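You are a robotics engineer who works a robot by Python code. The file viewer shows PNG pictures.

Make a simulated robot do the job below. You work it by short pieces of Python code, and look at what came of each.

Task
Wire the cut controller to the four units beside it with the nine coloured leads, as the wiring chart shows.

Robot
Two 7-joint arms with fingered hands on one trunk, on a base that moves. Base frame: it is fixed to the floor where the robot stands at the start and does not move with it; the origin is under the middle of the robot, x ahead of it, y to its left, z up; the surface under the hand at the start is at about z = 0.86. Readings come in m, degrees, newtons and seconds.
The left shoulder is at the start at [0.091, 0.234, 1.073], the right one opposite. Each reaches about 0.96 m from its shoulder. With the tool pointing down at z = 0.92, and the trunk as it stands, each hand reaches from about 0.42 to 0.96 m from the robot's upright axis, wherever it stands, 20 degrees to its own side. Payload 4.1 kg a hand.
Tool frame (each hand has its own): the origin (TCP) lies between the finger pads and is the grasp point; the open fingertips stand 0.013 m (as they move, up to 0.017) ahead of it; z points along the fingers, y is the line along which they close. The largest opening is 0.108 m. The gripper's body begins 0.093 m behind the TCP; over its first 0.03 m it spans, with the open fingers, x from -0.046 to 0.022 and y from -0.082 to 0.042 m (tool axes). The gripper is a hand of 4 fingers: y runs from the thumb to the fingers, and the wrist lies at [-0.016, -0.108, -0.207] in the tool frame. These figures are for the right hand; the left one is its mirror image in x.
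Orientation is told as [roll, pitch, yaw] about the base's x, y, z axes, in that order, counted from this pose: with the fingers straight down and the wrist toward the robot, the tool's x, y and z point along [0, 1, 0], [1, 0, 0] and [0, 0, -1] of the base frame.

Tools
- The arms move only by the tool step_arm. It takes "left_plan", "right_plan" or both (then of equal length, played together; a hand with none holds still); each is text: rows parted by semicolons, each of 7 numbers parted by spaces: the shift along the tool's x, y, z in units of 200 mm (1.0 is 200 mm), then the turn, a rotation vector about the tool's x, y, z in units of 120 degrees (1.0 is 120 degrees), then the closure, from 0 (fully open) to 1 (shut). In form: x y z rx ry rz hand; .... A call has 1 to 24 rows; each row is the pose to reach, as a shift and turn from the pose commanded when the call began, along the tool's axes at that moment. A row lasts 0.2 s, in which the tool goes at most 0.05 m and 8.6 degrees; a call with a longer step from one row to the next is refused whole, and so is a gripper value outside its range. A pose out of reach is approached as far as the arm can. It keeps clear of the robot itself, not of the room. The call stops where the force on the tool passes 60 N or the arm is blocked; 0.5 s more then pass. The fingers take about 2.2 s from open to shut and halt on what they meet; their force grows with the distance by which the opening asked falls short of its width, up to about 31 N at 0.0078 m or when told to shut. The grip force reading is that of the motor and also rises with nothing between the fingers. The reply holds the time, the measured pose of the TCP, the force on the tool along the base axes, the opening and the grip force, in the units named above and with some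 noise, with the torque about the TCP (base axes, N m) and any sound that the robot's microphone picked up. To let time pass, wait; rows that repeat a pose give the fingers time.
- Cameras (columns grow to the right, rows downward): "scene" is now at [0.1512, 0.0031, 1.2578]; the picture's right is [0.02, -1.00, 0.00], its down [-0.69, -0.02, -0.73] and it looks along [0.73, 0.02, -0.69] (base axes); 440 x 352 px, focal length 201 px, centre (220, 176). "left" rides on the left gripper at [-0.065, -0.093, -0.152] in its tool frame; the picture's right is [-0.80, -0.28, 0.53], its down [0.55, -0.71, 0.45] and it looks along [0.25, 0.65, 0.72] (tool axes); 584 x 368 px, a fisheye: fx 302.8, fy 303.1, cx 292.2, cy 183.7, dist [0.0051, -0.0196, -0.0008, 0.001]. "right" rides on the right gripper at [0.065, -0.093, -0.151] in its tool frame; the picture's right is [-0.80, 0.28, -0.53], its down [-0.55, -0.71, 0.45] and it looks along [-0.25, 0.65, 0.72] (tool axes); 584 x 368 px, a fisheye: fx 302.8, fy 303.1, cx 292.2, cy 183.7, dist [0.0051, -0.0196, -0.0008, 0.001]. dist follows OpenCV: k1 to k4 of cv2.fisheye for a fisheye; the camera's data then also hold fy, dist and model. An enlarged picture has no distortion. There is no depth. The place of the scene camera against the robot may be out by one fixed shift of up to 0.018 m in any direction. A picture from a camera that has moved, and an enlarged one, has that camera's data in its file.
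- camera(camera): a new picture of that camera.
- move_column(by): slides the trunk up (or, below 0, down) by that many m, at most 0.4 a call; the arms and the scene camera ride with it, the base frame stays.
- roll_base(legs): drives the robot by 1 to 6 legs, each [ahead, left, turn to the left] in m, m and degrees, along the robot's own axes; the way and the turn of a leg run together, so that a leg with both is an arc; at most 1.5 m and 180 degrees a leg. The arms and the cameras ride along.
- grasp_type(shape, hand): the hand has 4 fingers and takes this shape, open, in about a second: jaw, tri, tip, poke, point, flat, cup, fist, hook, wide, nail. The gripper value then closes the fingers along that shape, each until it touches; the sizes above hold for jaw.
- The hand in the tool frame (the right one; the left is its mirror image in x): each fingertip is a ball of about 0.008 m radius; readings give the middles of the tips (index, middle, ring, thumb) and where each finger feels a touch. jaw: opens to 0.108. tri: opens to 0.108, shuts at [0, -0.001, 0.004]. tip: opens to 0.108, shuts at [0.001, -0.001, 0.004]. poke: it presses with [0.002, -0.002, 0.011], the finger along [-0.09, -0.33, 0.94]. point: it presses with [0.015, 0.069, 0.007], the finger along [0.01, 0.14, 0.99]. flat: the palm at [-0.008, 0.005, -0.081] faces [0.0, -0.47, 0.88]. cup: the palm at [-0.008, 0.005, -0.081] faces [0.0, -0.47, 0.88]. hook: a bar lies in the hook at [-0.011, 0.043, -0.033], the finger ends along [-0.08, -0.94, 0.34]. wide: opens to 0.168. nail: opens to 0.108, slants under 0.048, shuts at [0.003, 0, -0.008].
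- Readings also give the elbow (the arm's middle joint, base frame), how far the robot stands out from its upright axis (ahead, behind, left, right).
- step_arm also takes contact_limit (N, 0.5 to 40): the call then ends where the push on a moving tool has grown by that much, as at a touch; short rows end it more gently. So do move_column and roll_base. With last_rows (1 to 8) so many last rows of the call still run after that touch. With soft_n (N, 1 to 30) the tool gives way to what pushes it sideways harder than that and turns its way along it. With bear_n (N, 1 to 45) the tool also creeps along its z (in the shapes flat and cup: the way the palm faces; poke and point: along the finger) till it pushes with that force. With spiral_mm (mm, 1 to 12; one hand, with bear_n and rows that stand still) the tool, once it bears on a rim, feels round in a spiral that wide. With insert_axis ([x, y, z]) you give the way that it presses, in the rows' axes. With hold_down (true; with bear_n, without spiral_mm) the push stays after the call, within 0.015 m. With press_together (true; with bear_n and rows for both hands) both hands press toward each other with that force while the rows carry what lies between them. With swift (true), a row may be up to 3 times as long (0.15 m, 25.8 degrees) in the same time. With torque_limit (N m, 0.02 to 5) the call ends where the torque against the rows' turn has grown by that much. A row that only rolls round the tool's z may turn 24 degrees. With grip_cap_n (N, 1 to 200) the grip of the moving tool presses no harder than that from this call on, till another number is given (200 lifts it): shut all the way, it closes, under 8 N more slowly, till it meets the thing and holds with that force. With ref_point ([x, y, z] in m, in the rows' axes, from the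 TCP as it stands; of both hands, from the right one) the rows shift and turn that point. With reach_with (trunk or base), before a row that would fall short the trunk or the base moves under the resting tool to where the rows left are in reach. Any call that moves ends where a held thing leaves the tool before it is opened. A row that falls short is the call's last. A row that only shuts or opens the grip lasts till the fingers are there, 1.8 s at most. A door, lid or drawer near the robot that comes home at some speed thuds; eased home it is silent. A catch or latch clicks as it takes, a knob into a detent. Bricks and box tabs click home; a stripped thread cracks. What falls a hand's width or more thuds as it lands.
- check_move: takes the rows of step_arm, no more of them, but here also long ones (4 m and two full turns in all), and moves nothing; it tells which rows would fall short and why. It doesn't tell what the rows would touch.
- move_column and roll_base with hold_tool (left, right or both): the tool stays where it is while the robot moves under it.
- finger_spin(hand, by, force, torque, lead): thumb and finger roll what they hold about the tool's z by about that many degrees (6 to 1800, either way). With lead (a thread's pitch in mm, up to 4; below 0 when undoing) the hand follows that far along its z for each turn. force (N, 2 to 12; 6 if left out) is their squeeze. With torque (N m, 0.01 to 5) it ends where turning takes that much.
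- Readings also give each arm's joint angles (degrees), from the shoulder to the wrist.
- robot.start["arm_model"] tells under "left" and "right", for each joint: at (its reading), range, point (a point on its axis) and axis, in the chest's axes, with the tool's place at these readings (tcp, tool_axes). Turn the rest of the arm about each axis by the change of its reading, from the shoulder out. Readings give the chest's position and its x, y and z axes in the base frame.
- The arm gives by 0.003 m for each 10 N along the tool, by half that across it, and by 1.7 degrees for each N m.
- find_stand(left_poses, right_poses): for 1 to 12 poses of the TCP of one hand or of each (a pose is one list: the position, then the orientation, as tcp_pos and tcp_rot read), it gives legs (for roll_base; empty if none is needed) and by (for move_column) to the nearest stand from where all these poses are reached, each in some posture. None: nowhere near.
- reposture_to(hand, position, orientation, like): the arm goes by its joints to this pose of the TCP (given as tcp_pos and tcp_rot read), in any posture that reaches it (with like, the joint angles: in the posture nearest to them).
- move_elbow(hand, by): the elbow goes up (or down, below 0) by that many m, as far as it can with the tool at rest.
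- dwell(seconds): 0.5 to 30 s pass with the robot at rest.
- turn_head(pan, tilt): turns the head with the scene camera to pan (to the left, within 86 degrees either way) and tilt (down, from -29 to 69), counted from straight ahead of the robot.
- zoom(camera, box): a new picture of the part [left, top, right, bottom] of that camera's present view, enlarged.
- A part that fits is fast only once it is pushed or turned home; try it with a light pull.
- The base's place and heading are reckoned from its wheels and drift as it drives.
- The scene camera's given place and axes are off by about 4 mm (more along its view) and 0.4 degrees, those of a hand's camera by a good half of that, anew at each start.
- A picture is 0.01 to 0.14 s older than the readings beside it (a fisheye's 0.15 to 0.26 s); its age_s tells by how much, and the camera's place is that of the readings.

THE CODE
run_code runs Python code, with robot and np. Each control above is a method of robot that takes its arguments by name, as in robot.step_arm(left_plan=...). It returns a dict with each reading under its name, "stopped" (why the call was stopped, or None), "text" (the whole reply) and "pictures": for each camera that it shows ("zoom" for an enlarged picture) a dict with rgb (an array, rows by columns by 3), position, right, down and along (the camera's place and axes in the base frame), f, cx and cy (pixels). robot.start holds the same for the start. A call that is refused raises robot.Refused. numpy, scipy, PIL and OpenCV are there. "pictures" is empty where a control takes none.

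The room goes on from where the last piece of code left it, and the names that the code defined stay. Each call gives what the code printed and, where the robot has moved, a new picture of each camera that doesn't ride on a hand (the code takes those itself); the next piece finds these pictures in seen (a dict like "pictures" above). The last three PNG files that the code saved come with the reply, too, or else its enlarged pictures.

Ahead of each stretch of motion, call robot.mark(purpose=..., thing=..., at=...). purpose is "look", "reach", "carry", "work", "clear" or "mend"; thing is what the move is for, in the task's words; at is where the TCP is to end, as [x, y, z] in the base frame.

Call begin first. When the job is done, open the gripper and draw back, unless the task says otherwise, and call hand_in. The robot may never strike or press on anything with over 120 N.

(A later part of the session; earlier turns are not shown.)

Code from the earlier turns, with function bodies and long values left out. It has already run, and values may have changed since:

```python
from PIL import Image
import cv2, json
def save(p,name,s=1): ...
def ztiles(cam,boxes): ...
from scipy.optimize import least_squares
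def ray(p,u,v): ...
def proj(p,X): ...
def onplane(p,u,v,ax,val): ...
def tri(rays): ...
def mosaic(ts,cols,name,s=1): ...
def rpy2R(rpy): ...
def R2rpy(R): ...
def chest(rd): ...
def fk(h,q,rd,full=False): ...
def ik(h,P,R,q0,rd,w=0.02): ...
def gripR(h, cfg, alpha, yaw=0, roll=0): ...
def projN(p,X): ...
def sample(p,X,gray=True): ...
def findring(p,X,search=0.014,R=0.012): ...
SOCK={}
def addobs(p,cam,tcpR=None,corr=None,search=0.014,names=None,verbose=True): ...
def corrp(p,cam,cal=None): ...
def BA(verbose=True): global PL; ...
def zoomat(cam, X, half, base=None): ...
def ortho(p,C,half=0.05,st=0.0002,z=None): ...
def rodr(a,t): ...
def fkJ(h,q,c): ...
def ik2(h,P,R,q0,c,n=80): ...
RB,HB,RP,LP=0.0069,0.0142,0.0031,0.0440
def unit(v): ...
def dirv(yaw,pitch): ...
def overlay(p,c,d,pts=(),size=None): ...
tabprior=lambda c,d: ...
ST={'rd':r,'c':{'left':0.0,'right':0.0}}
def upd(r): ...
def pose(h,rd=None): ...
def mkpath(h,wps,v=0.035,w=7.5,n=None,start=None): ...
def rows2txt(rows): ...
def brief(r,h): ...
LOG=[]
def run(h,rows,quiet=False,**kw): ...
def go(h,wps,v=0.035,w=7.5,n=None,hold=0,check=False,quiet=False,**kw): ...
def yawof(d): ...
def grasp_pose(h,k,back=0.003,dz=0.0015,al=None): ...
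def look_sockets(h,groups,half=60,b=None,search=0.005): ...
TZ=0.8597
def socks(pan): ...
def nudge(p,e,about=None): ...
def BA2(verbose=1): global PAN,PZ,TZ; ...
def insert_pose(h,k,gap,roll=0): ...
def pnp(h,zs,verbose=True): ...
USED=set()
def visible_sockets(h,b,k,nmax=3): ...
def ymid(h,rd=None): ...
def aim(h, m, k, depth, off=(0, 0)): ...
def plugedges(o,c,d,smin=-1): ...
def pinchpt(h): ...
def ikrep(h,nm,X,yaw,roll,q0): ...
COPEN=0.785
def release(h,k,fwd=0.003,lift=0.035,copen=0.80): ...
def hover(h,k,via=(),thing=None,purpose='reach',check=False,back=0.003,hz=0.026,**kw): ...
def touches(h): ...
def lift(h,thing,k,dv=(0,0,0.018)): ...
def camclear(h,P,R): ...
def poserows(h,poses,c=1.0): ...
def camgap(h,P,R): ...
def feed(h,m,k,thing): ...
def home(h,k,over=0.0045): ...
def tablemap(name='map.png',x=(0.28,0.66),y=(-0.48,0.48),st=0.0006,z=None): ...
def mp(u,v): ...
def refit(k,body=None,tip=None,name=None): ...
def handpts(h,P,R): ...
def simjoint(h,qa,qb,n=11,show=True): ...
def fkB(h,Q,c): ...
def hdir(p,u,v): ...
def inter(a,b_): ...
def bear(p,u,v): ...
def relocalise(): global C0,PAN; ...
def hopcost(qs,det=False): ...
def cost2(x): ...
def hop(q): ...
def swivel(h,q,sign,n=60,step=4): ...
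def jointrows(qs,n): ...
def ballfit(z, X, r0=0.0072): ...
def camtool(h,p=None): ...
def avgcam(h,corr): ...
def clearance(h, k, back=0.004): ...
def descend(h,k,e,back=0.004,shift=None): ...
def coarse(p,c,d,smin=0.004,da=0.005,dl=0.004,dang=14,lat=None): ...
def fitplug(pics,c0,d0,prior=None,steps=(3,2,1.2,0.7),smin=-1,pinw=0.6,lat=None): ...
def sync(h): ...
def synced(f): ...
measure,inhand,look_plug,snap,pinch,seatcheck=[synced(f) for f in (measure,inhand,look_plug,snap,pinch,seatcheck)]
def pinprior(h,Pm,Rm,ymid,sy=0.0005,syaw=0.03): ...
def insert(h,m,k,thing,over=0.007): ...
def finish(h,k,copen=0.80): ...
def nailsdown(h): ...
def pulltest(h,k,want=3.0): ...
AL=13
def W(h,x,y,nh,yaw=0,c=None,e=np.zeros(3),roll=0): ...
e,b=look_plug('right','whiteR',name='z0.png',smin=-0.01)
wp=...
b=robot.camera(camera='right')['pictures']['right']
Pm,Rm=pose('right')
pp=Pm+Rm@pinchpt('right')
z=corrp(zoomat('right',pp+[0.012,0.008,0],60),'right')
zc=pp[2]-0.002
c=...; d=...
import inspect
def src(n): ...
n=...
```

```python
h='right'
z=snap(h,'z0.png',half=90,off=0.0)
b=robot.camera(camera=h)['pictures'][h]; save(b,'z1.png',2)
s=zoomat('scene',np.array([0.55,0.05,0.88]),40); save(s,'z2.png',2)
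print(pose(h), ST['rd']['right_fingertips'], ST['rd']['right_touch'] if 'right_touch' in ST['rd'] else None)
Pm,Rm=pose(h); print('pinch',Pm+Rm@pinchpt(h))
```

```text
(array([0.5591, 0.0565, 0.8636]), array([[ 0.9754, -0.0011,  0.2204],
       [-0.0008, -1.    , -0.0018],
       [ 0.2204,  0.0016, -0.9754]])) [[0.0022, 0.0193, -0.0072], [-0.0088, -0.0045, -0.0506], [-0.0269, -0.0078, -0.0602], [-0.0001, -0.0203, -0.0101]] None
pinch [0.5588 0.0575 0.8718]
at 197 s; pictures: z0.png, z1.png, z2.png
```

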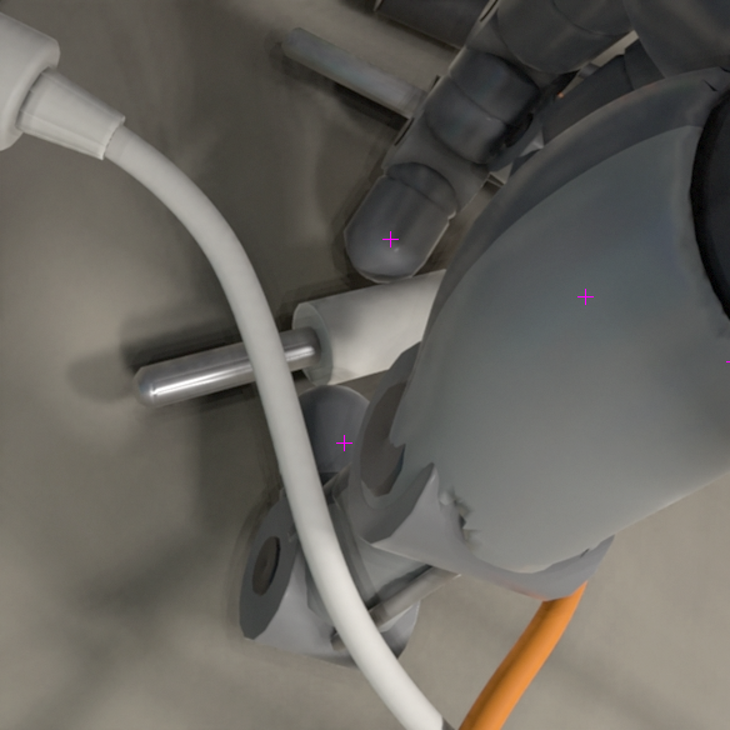

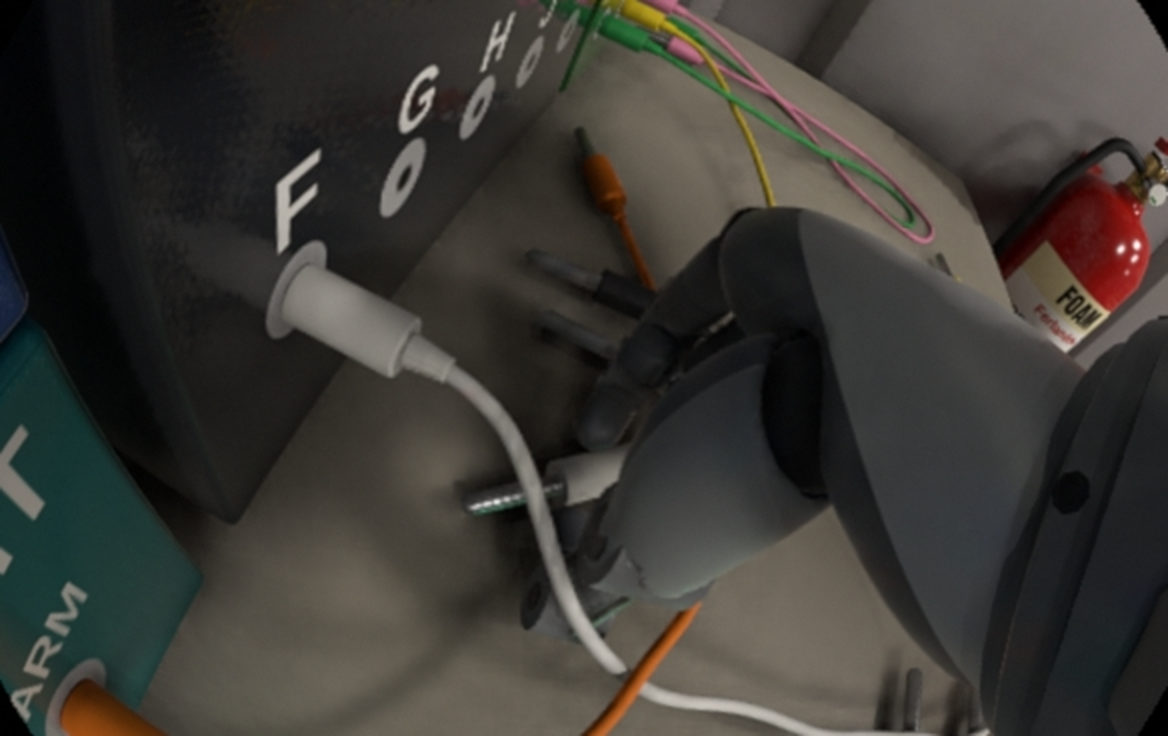

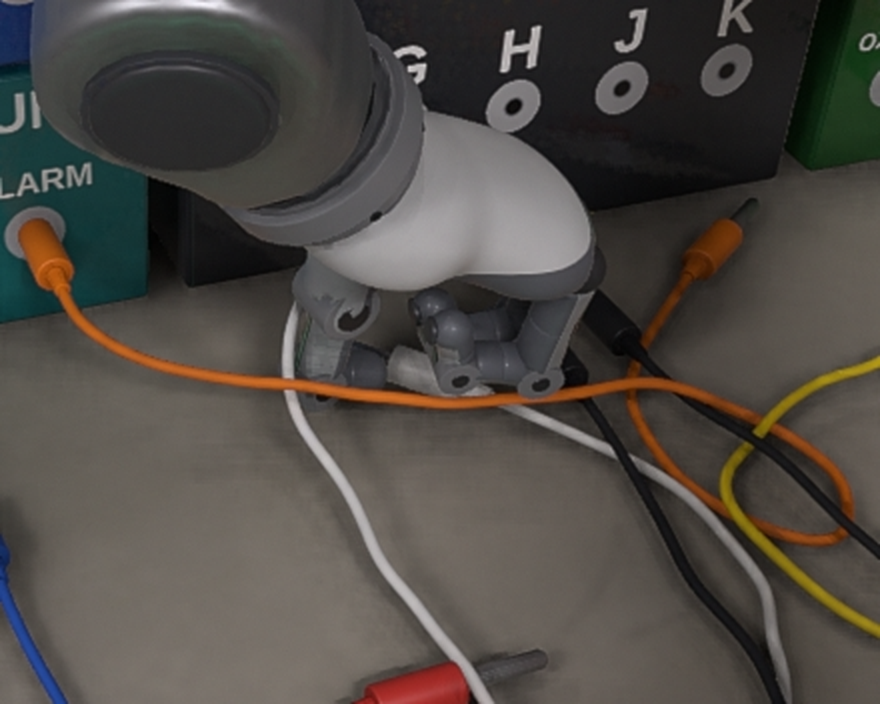

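```python
print(HB,LP,TZ)
h='right'; sync(h); Pm,Rm=pose(h); pp=Pm+Rm@pinchpt(h)
R=gripR(h,'I',AL,12); X=np.array([0.5505,0.0572,pp[2]-0.0005]); P=X-R@pinchpt(h)
robot.mark(purpose='reach',thing='white plug',at=P.tolist())
r=go(h,[(P,R,COPEN)],v=0.004,w=4,quiet=True,contact_limit=5)
r=run(h,np.array([np.r_[0,0,0,0,0,0,COPEN]]*4),bear_n=3)
sync(h); Pm,Rm=pose(h); pp=Pm+Rm@pinchpt(h); print(pp,nailsdown(h))
z=corrp(zoomat(h,pp+[0.015,0.008,0],70),h)
best=None
for yw in (20,30,40):
    c,d,n=fitplug([z],np.array([pp[0]+0.004,pp[1]+0.001,0.8695]),dirv(yw,0),lambda c,d:[(c[2]-0.8692)/0.0003,d[2]/0.004],steps=(4,3,2,1.2,0.7),smin=-0.004,pinw=1)
    print(yw,np.round((c-pp)*1000,1),yawof(d),n)
    if best is None or n>best[2]: best=(c,d,n)
Image.fromarray(overlay(z,best[0],best[1],pts=[Pm+Rm@np.array(t) for t in ST['rd'][h+'_fingertips']])).resize((730,730)).save('z0.png')
```

```text
0.0142 0.044 0.8611251266636127
right t 199.8 stop None pos [0.5506, 0.0559, 0.8605] rot [13.0, 0.0, -78.0] F [0.4, -1.2, 3.5] T [-0.03, 0.03, -0.01] gap 0.0233 grip 0.1
   q [107.3, 58.9, -110.5, 106.5, -104.2, 85.8, -29.9] elbow [0.334, -0.1035, 1.2311]
   | left_mean force: [-0.04, -0.02, -0.16]
   | right_mean force: [0.4, -0.86, 2.64]
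   | right_touch: [[-0.0025, 0.0153, -0.0004], -, -, [-0.0056, -0.0137, -0.0015]]
   | right joints allow a turn about the tool's z of: [240.0, -120.0]
settled by [1.  0.1 0.8]
[0.551  0.0569 0.8695] True
20 [ 4.5 -0.4 -0.3] 51.0593357858323 14
30 [ 3.2  1.1 -0.3] -94.90843468701807 19
40 [ 3.4  6.2 -0.2] 116.37103912921332 18
at 200 s; pictures: scene, z0.png
```

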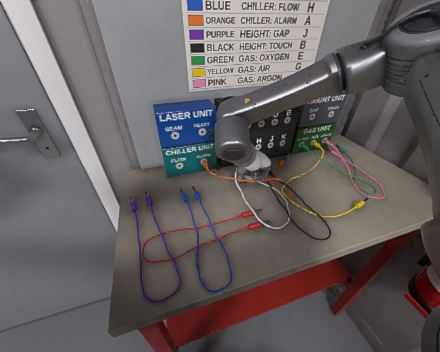

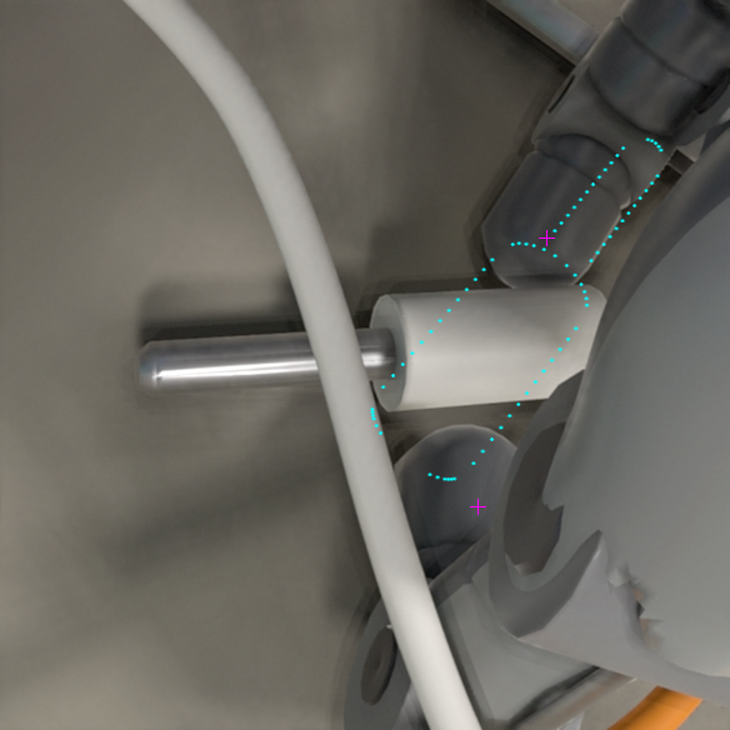

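```python
def dv(y): return np.array([np.cos(np.radians(y)),np.sin(np.radians(y)),0.])
best=None
for yw in (25,35,45):
    c,d,n=fitplug([z],np.array([pp[0]+0.004,pp[1]+0.001,0.8695]),dv(yw),lambda c,d:[(c[2]-0.8692)/0.0003,d[2]/0.004],steps=(4,3,2,1.2,0.7),smin=-0.004,pinw=1)
    print(yw,np.round((c-pp)*1000,1),yawof(d),n)
    if best is None or n>best[2]: best=(c,d,n)
Image.fromarray(overlay(z,best[0],best[1],pts=[Pm+Rm@np.array(t) for t in ST['rd'][h+'_fingertips']])).resize((730,730)).save('z0.png')
s=zoomat('scene',np.array([0.55,0.05,0.88]),30); save(s,'z2.png',2)
```

```text
25 [ 2.9 -0.8 -0.3] 39.435001419087484 32
35 [ 2.9 -0.5 -0.3] 39.134088113994814 31
45 [ 2.9 -0.4 -0.3] 38.77033648012065 32
at 200 s; pictures: z0.png, z2.png
```

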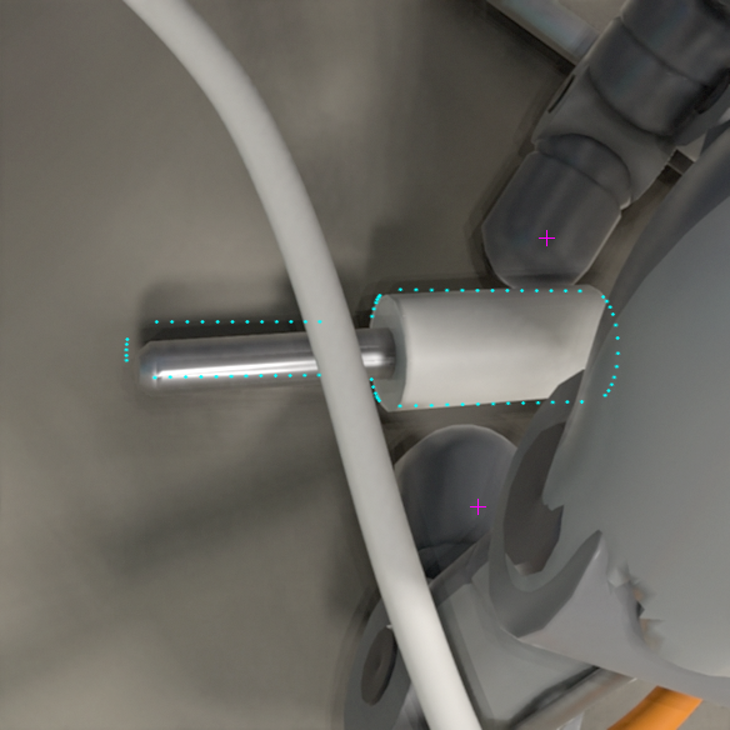

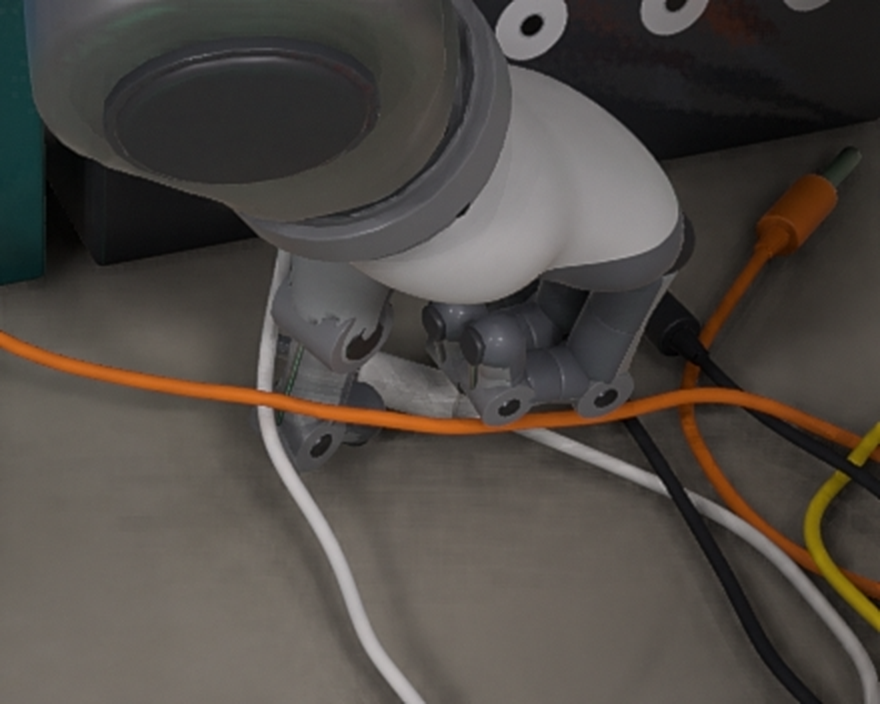

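```python
h='right'; sync(h); Pm,Rm=pose(h); pp=Pm+Rm@pinchpt(h)
R=gripR(h,'I',AL,30); X=np.array([0.5440,0.0660,pp[2]+0.0004]); P=X-R@pinchpt(h)
robot.mark(purpose='reach',thing='white plug',at=P.tolist())
rows=mkpath(h,[(P,R,COPEN)],0.004,4,None); rows=np.vstack([rows,rows[-1],rows[-1],rows[-1]])
r=run(h,rows,bear_n=2.5)
sync(h); Pm,Rm=pose(h); pp=Pm+Rm@pinchpt(h); print(pp,nailsdown(h))
z=corrp(zoomat(h,pp+[0.015,0.008,0],60),h)
best=None
for yw in (25,35,45):
    c,d,n=fitplug([z],np.array([pp[0]+0.004,pp[1]-0.001,0.8695]),dv(yw),lambda c,d:[(c[2]-0.8692)/0.0003,d[2]/0.004],steps=(4,3,2,1.2,0.7),smin=-0.004,pinw=1)
    print(yw,np.round((c-pp)*1000,1),yawof(d),n)
    if best is None or n>best[2]: best=(c,d,n)
Image.fromarray(overlay(z,best[0],best[1],pts=[Pm+Rm@np.array(t) for t in ST['rd'][h+'_fingertips']])).resize((730,730)).save('z0.png')
s=zoomat('scene',np.array([0.55,0.05,0.88]),30); save(s,'z2.png',2)
```

```text
right t 202.2 stop None pos [0.5437, 0.0658, 0.8604] rot [13.0, -0.1, -60.1] F [0.4, -0.3, 2.8] T [-0.01, 0.04, -0.02] gap 0.0213 grip 0.1
   q [108.1, 63.4, -110.3, 113.5, -111.6, 78.2, -40.8] elbow [0.3161, -0.1315, 1.2377]
   | left_mean force: [-0.08, -0.37, -0.2]
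   | right_mean force: [0.87, -0.76, 2.27]
   | right_touch: [[-0.0021, 0.0157, -0.0019], -, -, [-0.0051, -0.0141, -0.0001]]
   | right joints allow a turn about the tool's z of: [270.0, -100.0]
settled by [ 1.1 -0.1  2.1]
[0.544  0.0664 0.8707] True
25 [ 5.   0.4 -1.4] 36.58043790745223 17
35 [ 2.2 -4.3 -1.5] 45.19336930517965 25
45 [ 2.3 -4.3 -1.5] 45.19370226534557 27
at 202 s; pictures: scene, z0.png, z2.png
```

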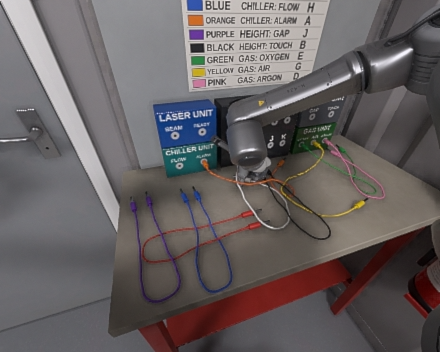

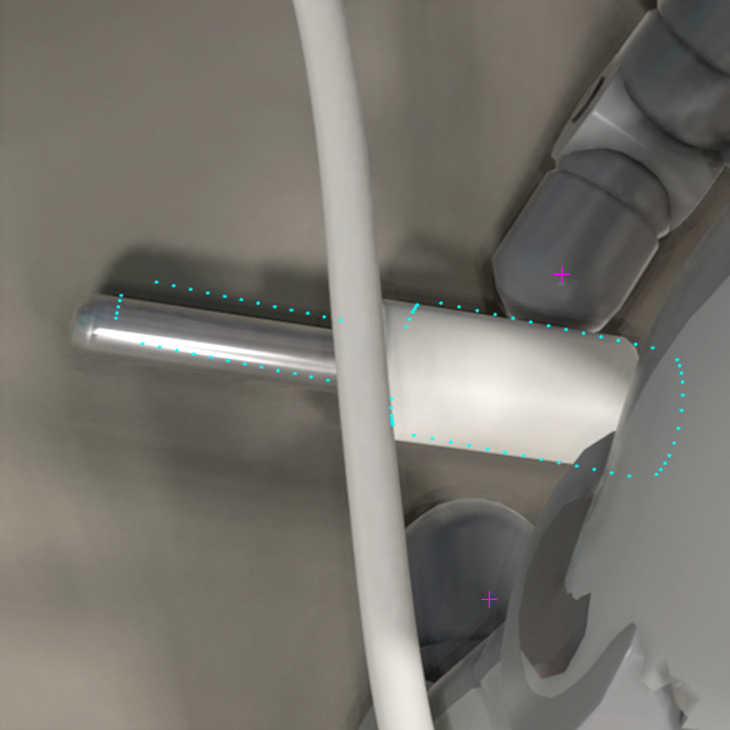

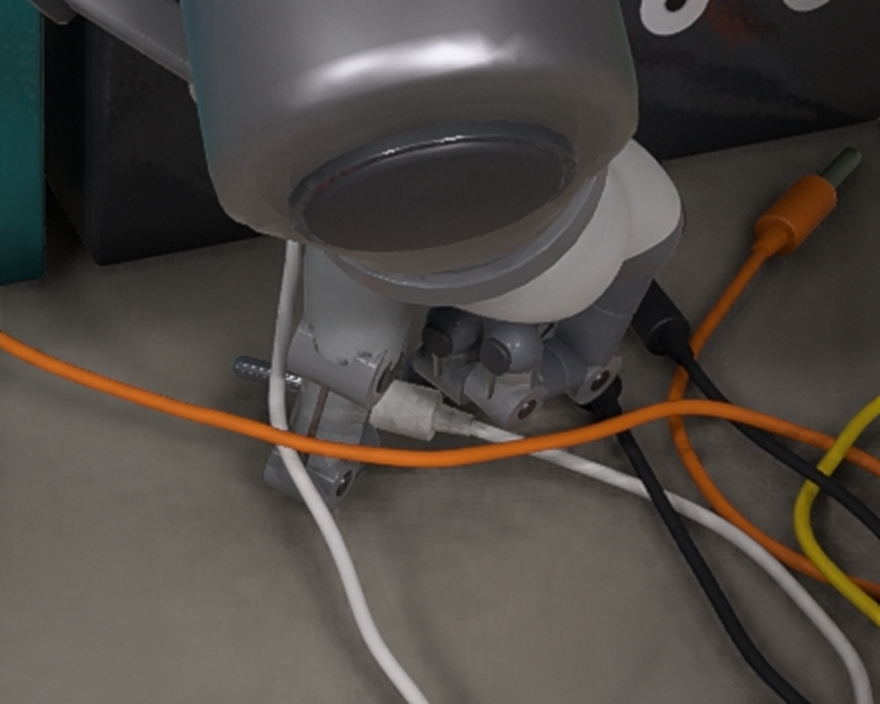

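```python
h='right'; sync(h); Pm,Rm=pose(h); cop=ST['c'][h]
sh=Rm.T@np.array([0.0,-0.0005,0]); rv=Rm.T@[0,0,7.0]
rows=[np.r_[sh*0.5,rv*0.5,cop],np.r_[sh,rv,cop]]+[np.r_[sh,rv,1.0]]*4
r=run(h,np.array(rows),bear_n=3,grip_cap_n=5)
z=snap(h,'z0.png',half=60)
s=zoomat('scene',np.array([0.55,0.05,0.88]),30); save(s,'z2.png',2); print(ST['rd']['right_fingertips'])
```

```text
right t 203.9 stop None pos [0.5426, 0.0657, 0.8605] rot [13.0, 0.2, -52.8] F [1.2, -0.3, 2.4] T [0.02, 0.03, -0.02] gap 0.0088 grip 5.1
   q [107.9, 66.2, -110.4, 115.4, -114.3, 73.7, -46.8] elbow [0.3039, -0.1413, 1.2349]
   | left_mean force: [0.11, 0.05, 0.02]
   | right_mean force: [0.76, -0.47, 2.64]
   | right_touch: [[0.001, 0.0076, -0.0054], -, -, [0.0022, -0.0076, -0.007]]
   | right joints allow a turn about the tool's z of: [280.0, -90.0]
settled by [ 1.7 -0.5  0.7]
[[0.0031, 0.0119, -0.007], [-0.0091, -0.0041, -0.0564], [-0.027, -0.0067, -0.0654], [0.001, -0.0133, -0.0084]]
at 204 s; pictures: scene, z0.png, z2.png
```

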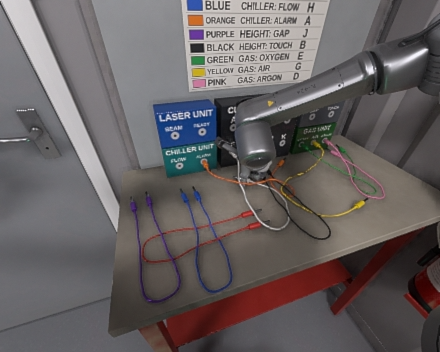

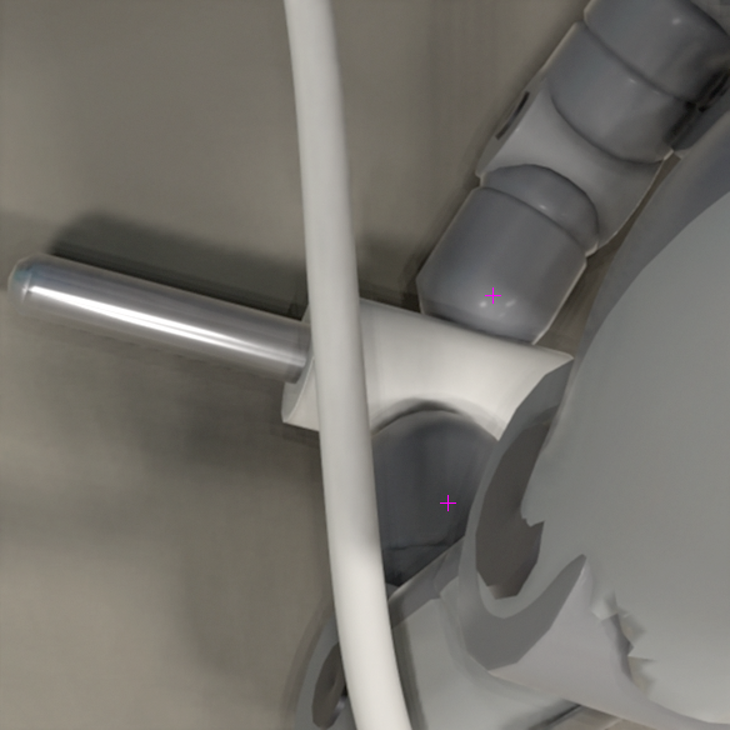

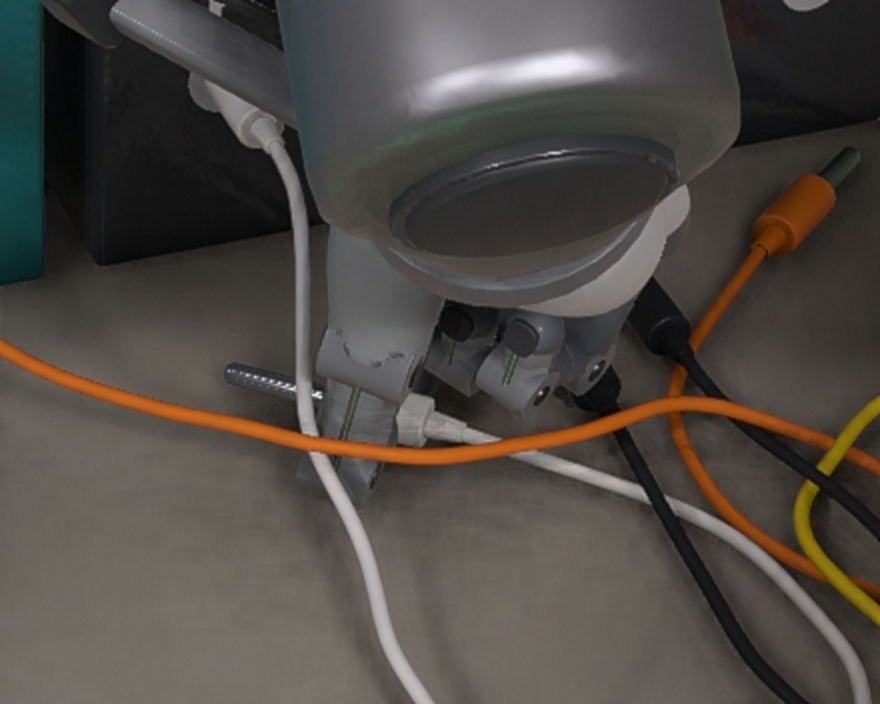

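```python
h='right'; sync(h); Pm,Rm=pose(h); pp=Pm+Rm@pinchpt(h)
robot.mark(purpose='carry',thing='white plug',at=(SOCK['READY']-[0.05,0,0.006]).tolist())
def PR(h,X,yaw,roll=0,al=None):
    R=gripR(h,'I',al or AL,yaw,roll); return (np.array(X)-R@pinchpt(h),R,1.0)
r=go(h,[(Pm+[0,0,0.006],Rm,1.0),PR(h,[0.546,0.059,0.885],22),PR(h,[0.550,0.048,0.900],3)],v=0.009,hold=1,grip_cap_n=26)
inhand(h,'z0.png',first=True)
s=zoomat('scene',np.array([0.55,0.05,0.88]),40); save(s,'z2.png',2)
```

```text
right t 206.9 stop None pos [0.55, 0.0473, 0.8907] rot [13.1, -0.1, -86.9] F [-0.2, -0.1, -0.2] T [-0.03, -0.01, 0.06] gap 0.0067 grip 12.0
   q [108.4, 59.5, -108.3, 103.3, -99.3, 91.8, -27.5] elbow [0.3298, -0.1043, 1.2365]
   | right_touch: [[0.0015, 0.0067, -0.0071], -, -, [0.0021, -0.0069, -0.007]]
   | right joints allow a turn about the tool's z of: [230.0, -110.0]
settled by [ 2.1 -1.2  1.5]
held: ahead of pinch 5.2, below 1.9 mm, alpha 19.8, yaw -4.9, n 37 tips [ 0.0014  0.0123 -0.0073] [ 0.001  -0.0116 -0.0084]
at 207 s; pictures: scene, z0.png, z2.png
```

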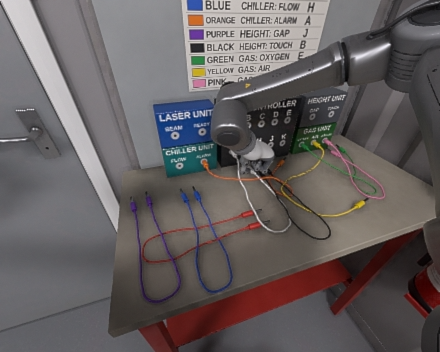

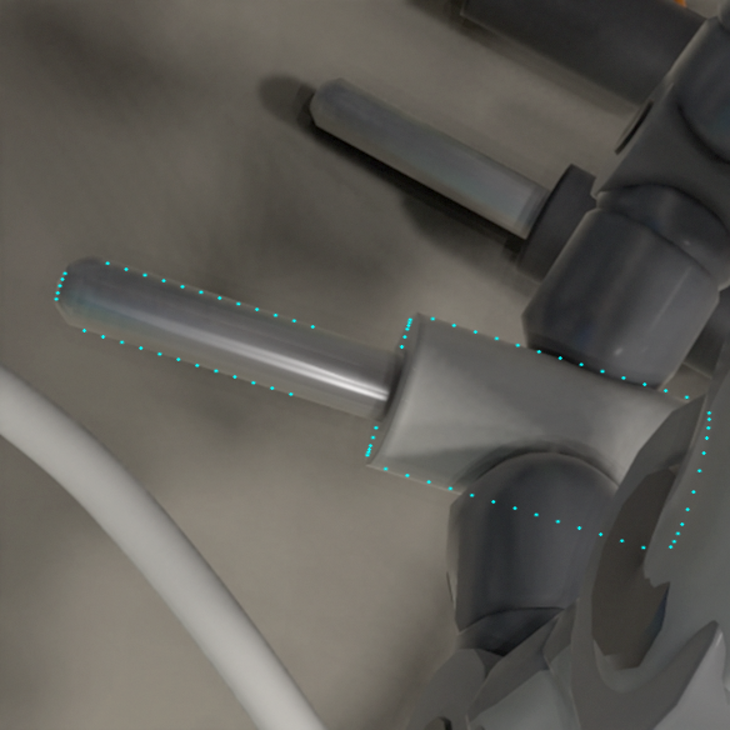

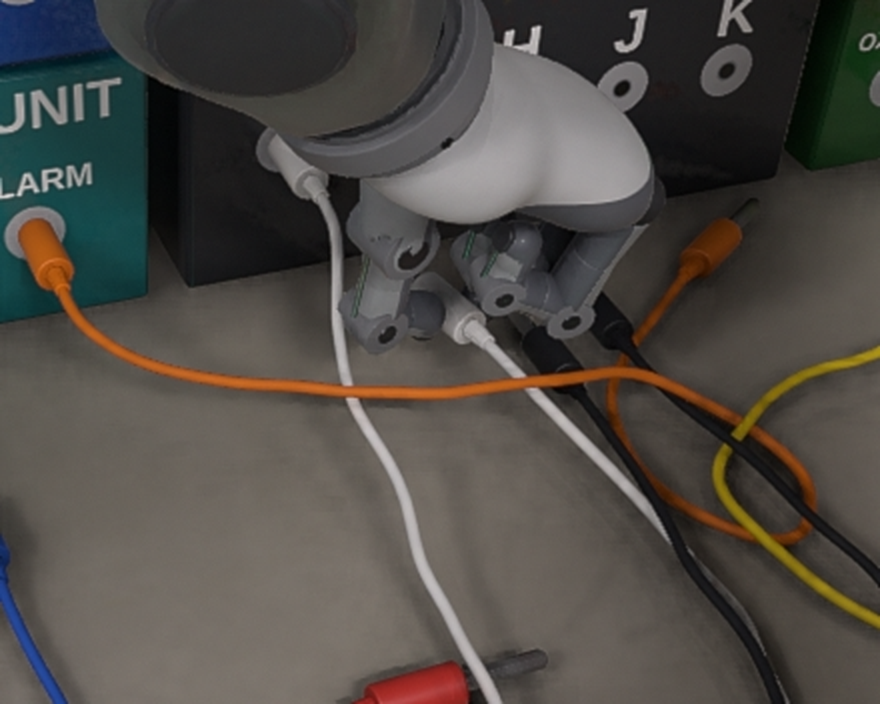

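```python
import re
print([re.search(r'right_gripper_force: *([\d.]+)',t).group(1) for t in LOG[-45:]])
P,R=insert_pose(h,'READY',0.008); print(P,R2rpy(R))
Pm,Rm=pose(h)
wp=[(np.array([0.552,0.058,0.945]),R,1.0),(np.array([0.560,0.12,0.990]),R,1.0),(P-[0.006,0.008,0],R,1.0),(P,R,1.0)]
rows=go(h,wp,v=0.024,hold=2,check=True)
```

```text
['0.1', '0.1', '0.1', '0.0', '0.1', '0.0', '0.1', '0.1', '0.1', '0.1', '0.0', '3.1', '11.6', '11.6', '16.6', '26.2', '26.2', '0.0', '0.0', '0.0', '0.1', '5.2', '11.6', '11.6', '13.6', '25.5', '25.6', '0.1', '0.1', '0.0', '0.0', '5.3', '11.4', '12.2', '20.6', '25.9', '26.0', '0.0', '0.1', '0.0', '0.1', '0.1', '0.1', '5.1', '12.0']
[0.5832 0.1768 0.9997] [ 19.8703   0.2921 -94.8631]
12 rows: every row is in reach
right fingertips at the last pose, as now bent (base frame): [[0.58, 0.166, 1.004], [0.552, 0.184, 1.053], [0.532, 0.187, 1.055], [0.58, 0.19, 1.006]]
at 207 s; pictures: scene
```

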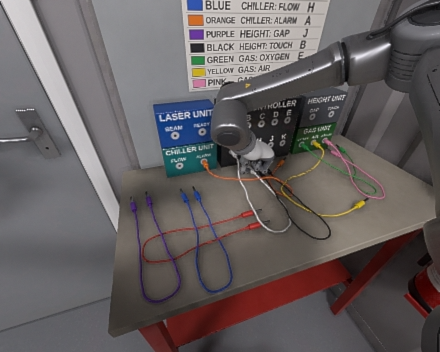

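```python
r=go(h,wp,v=0.022,hold=2)
m=measure(h,'READY'); camclear(h,*aim(h,m,'READY',0.03))
s=zoomat('scene',np.array([0.52,0.05,0.90]),55); save(s,'z2.png',2)
```

```text
right t 209.9 stop None pos [0.5821, 0.1777, 0.9972] rot [19.9, 0.1, -94.7] F [-1.0, -0.7, 0.4] T [-0.03, -0.01, 0.0] gap 0.0073 grip 11.8
   q [119.9, 42.9, -106.3, 88.1, -86.2, 100.1, -19.9] elbow [0.3543, 0.0138, 1.2946]
   | left_mean force: [-0.03, -0.04, 0.05]
   | right_mean force: [-0.15, 0.06, -0.3]
   | right_touch: [[0.0019, 0.0075, -0.0062], -, -, [0.0016, -0.0075, -0.0068]]
   | right joints allow a turn about the tool's z of: [210.0, -130.0]
settled by [-0.4 -1.5  1.4]
pnp [] [0. 0. 0. 0. 0. 0.] res None
tool (array([ 0.0056, -0.0007, -0.0048]), array([ 0.9638, -0.1235,  0.2363])) n 44 | tip-socket mm [-9.75  1.4   3.6 ] yaw,pitch 2.34 6.12
camera housing: gap to panel -37.4 mm, lowest z 1.151, optical centre gap -20.4
at 210 s; pictures: scene, z0.png, z2.png
```

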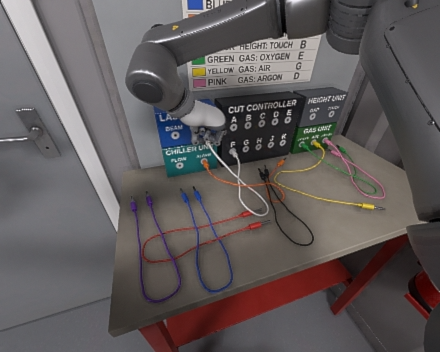

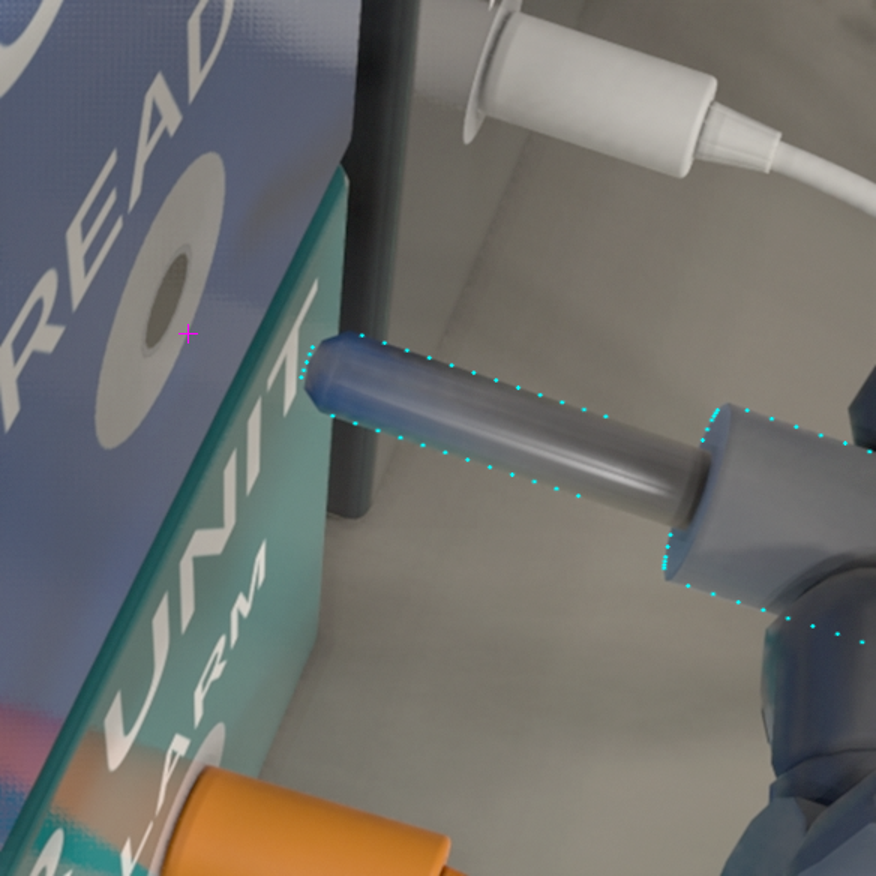

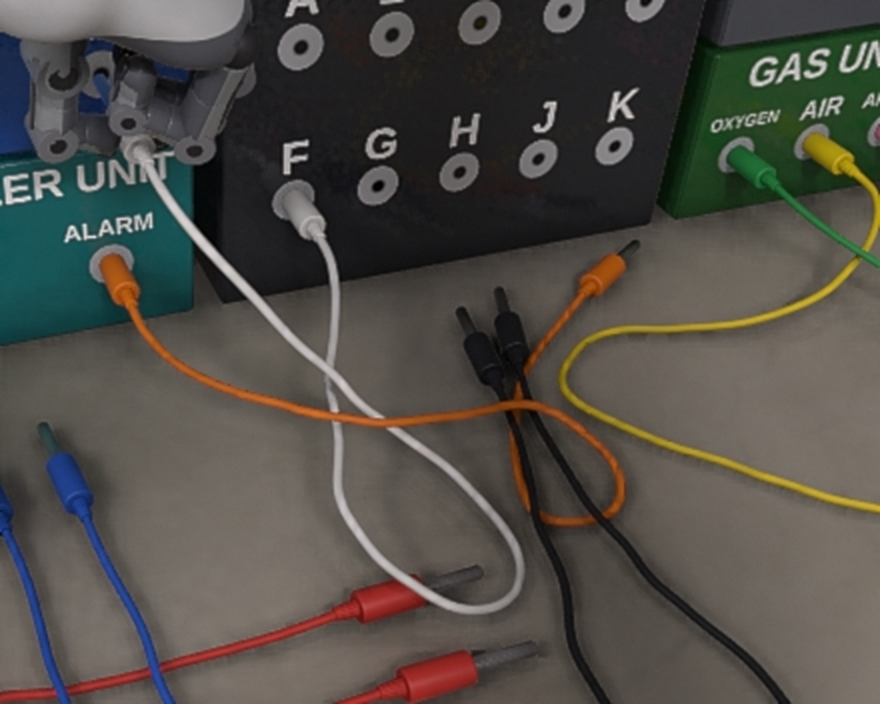

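```python
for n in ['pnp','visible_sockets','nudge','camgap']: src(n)
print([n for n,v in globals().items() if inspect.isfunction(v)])
mosaic(m['zs'],2,'z1.png',0.8)
```

```text
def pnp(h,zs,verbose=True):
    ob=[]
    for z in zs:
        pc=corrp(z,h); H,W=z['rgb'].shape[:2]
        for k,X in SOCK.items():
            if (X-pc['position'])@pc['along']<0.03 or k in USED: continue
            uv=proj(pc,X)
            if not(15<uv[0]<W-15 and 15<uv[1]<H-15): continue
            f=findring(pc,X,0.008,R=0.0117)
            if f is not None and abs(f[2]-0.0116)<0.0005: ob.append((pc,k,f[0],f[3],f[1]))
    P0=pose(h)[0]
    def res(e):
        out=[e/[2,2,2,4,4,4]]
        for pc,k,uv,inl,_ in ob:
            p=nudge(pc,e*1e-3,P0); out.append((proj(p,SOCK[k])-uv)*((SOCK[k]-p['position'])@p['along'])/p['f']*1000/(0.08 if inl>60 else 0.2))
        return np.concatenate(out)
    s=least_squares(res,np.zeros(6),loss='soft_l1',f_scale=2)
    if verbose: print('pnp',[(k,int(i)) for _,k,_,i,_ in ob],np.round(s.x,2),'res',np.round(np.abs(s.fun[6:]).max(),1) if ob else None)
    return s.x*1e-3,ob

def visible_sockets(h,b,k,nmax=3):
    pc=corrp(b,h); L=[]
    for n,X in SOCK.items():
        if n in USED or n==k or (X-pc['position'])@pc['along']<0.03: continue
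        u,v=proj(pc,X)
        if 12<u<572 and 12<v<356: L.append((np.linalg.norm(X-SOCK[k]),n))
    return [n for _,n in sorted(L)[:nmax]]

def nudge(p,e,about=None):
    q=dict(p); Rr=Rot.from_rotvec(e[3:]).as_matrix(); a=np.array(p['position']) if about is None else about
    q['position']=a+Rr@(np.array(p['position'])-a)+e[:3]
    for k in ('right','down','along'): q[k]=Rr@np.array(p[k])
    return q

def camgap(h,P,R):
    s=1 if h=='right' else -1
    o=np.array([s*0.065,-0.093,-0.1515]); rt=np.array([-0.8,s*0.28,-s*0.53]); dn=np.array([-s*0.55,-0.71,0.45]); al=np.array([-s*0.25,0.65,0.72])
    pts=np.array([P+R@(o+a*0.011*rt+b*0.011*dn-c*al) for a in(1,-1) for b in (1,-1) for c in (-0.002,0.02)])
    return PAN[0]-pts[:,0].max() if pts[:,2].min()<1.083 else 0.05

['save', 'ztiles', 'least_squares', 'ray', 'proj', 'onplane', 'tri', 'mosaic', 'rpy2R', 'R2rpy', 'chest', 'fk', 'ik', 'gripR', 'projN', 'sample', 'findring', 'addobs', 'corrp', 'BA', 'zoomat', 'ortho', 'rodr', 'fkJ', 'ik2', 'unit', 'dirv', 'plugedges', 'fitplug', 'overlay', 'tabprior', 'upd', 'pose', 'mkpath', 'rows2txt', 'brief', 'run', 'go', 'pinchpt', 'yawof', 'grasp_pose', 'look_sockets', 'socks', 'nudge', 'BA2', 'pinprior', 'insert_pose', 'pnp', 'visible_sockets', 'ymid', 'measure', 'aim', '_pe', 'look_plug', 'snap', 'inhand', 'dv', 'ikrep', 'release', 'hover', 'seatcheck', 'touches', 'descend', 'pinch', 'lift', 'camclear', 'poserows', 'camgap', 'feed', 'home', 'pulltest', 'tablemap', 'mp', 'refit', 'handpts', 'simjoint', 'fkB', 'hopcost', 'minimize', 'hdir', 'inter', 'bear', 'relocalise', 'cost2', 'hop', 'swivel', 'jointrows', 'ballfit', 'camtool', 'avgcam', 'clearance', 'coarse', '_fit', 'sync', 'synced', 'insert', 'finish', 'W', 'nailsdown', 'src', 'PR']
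at 210 s; pictures: z1.png
```

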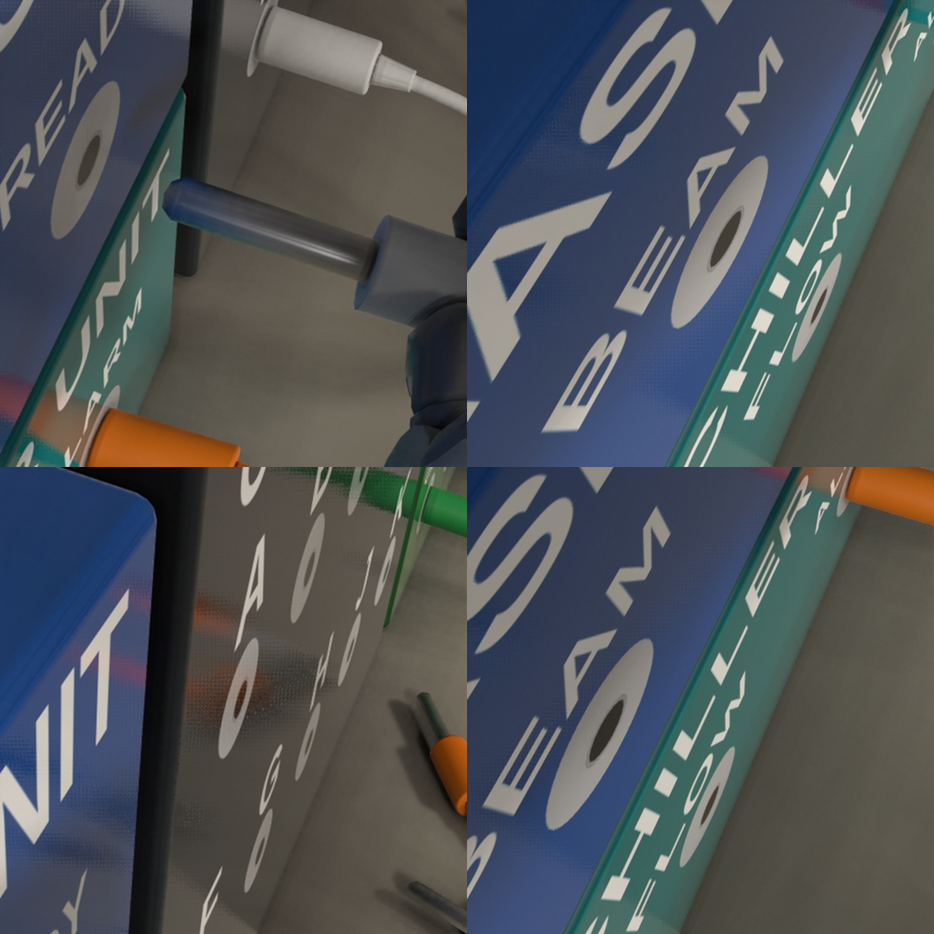

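```python
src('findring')
def coarse_e(h,zs,rng=0.007):
    th=np.linspace(0,2*np.pi,36,endpoint=False); U=np.c_[0*th,np.cos(th),np.sin(th)]
    g=np.arange(-rng,rng+1e-6,0.0005); G=np.stack(np.meshgrid(g,g,[-0.003,0,0.003],indexing='ij'),-1).reshape(-1,3); sc=np.zeros(len(G))
    for z in zs:
        pc=corrp(z,h); H,W_=z['rgb'].shape[:2]
        im=cv2.GaussianBlur(np.log(np.asarray(z['rgb']).astype(np.float32)[...,0]+np.asarray(z['rgb']).astype(np.float32)[...,1]*0.5+15),(0,0),2.5)
        gx=cv2.Sobel(im,cv2.CV_32F,1,0); gy=cv2.Sobel(im,cv2.CV_32F,0,1)
        for k,X in SOCK.items():
            if (X-pc['position'])@pc['along']<0.03 or k in USED: continue
            uv=proj(pc,X)
            if not(15<uv[0]<W_-15 and 15<uv[1]<H-15): continue
            Pp=X+0.0116*U; a=projN(pc,Pp); t=np.roll(a,-1,0)-np.roll(a,1,0); nn=np.c_[t[:,1],-t[:,0]]; nn/=np.linalg.norm(nn,axis=1)[:,None]
            nn*=np.sign(((uv-a)*nn).sum(1))[:,None]
            q=projN(pc,(Pp[None]-G[:,None]).reshape(-1,3)).reshape(len(G),-1,2).astype(int); u=q[...,0].clip(0,W_-1); v=q[...,1].clip(0,H-1)
            sc+=np.clip(gx[v,u]*nn[None,:,0]+gy[v,u]*nn[None,:,1],-0.3,0.5).sum(1)
    return np.r_[G[np.argmax(sc)],0,0,0]
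_pnp_old=pnp
def pnp(h,zs,verbose=True):
    ob=[]; P0=pose(h)[0]; e0=coarse_e(h,zs)
    def solve(ob):
        def res(e):
            out=[e/[2.5,2.5,2,4,4,4]]
            for pc,k,uv,inl,_ in ob:
                p=nudge(pc,e*1e-3,P0); out.append((proj(p,SOCK[k])-uv)*((SOCK[k]-p['position'])@p['along'])/p['f']*1000/(0.08 if inl>60 else 0.2))
            return np.concatenate(out)
        return least_squares(res,np.zeros(6),loss='soft_l1',f_scale=2)
    for it in range(2):
        ob=[]
        for z in zs:
            pc=corrp(z,h); pn=nudge(pc,e0,P0); H,W_=z['rgb'].shape[:2]
            for k,X in SOCK.items():
                if (X-pc['position'])@pc['along']<0.03 or k in USED: continue
                uv=proj(pn,X)
                if not(15<uv[0]<W_-15 and 15<uv[1]<H-15): continue
                f=findring(pn,X,0.008 if it==0 else 0.004,R=0.0117)
                if f is not None and abs(f[2]-0.0116)<0.0006: ob.append((pc,k,f[0],f[3],f[1]))
        s=solve(ob)
        if it==0 and verbose: print('coarse',np.round(e0[:3]*1000,1))
        if ob: e0=s.x*1e-3
    if verbose: print('pnp',[(k,int(i)) for _,k,_,i,_ in ob],np.round(s.x,2),'res',np.round(np.abs(s.fun[6:]).max(),1) if ob else None)
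    return s.x*1e-3,ob
m=measure(h,'READY')
```

```text
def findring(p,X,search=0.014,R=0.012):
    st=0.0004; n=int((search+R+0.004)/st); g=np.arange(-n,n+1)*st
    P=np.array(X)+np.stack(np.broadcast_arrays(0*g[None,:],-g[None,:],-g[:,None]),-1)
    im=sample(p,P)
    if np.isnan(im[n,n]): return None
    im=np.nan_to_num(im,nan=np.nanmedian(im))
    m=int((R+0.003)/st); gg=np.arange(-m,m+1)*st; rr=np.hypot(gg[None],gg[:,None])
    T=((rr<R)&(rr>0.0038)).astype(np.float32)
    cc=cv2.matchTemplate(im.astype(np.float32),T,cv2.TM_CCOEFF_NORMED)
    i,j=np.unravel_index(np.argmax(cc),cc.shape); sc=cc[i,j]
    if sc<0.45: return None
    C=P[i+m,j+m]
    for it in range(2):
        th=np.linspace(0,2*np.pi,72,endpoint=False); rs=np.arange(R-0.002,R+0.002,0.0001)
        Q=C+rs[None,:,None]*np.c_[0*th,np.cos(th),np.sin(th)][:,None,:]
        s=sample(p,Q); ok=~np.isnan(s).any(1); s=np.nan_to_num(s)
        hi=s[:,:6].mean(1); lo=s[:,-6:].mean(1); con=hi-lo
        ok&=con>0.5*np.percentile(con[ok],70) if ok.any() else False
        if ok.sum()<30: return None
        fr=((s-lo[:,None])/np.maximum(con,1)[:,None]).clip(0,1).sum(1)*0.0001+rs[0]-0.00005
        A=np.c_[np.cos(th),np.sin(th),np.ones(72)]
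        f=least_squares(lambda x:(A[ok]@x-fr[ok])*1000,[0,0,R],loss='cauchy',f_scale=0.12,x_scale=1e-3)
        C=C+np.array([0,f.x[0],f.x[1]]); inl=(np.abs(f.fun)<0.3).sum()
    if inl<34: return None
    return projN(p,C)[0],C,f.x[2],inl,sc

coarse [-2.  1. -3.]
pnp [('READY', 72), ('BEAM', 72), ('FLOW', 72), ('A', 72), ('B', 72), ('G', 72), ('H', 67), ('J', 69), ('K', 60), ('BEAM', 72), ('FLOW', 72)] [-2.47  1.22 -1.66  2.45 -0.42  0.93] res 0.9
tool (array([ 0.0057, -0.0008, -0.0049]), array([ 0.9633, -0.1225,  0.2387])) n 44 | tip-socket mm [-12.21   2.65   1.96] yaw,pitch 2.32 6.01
at 210 s; pictures: z0.png
```

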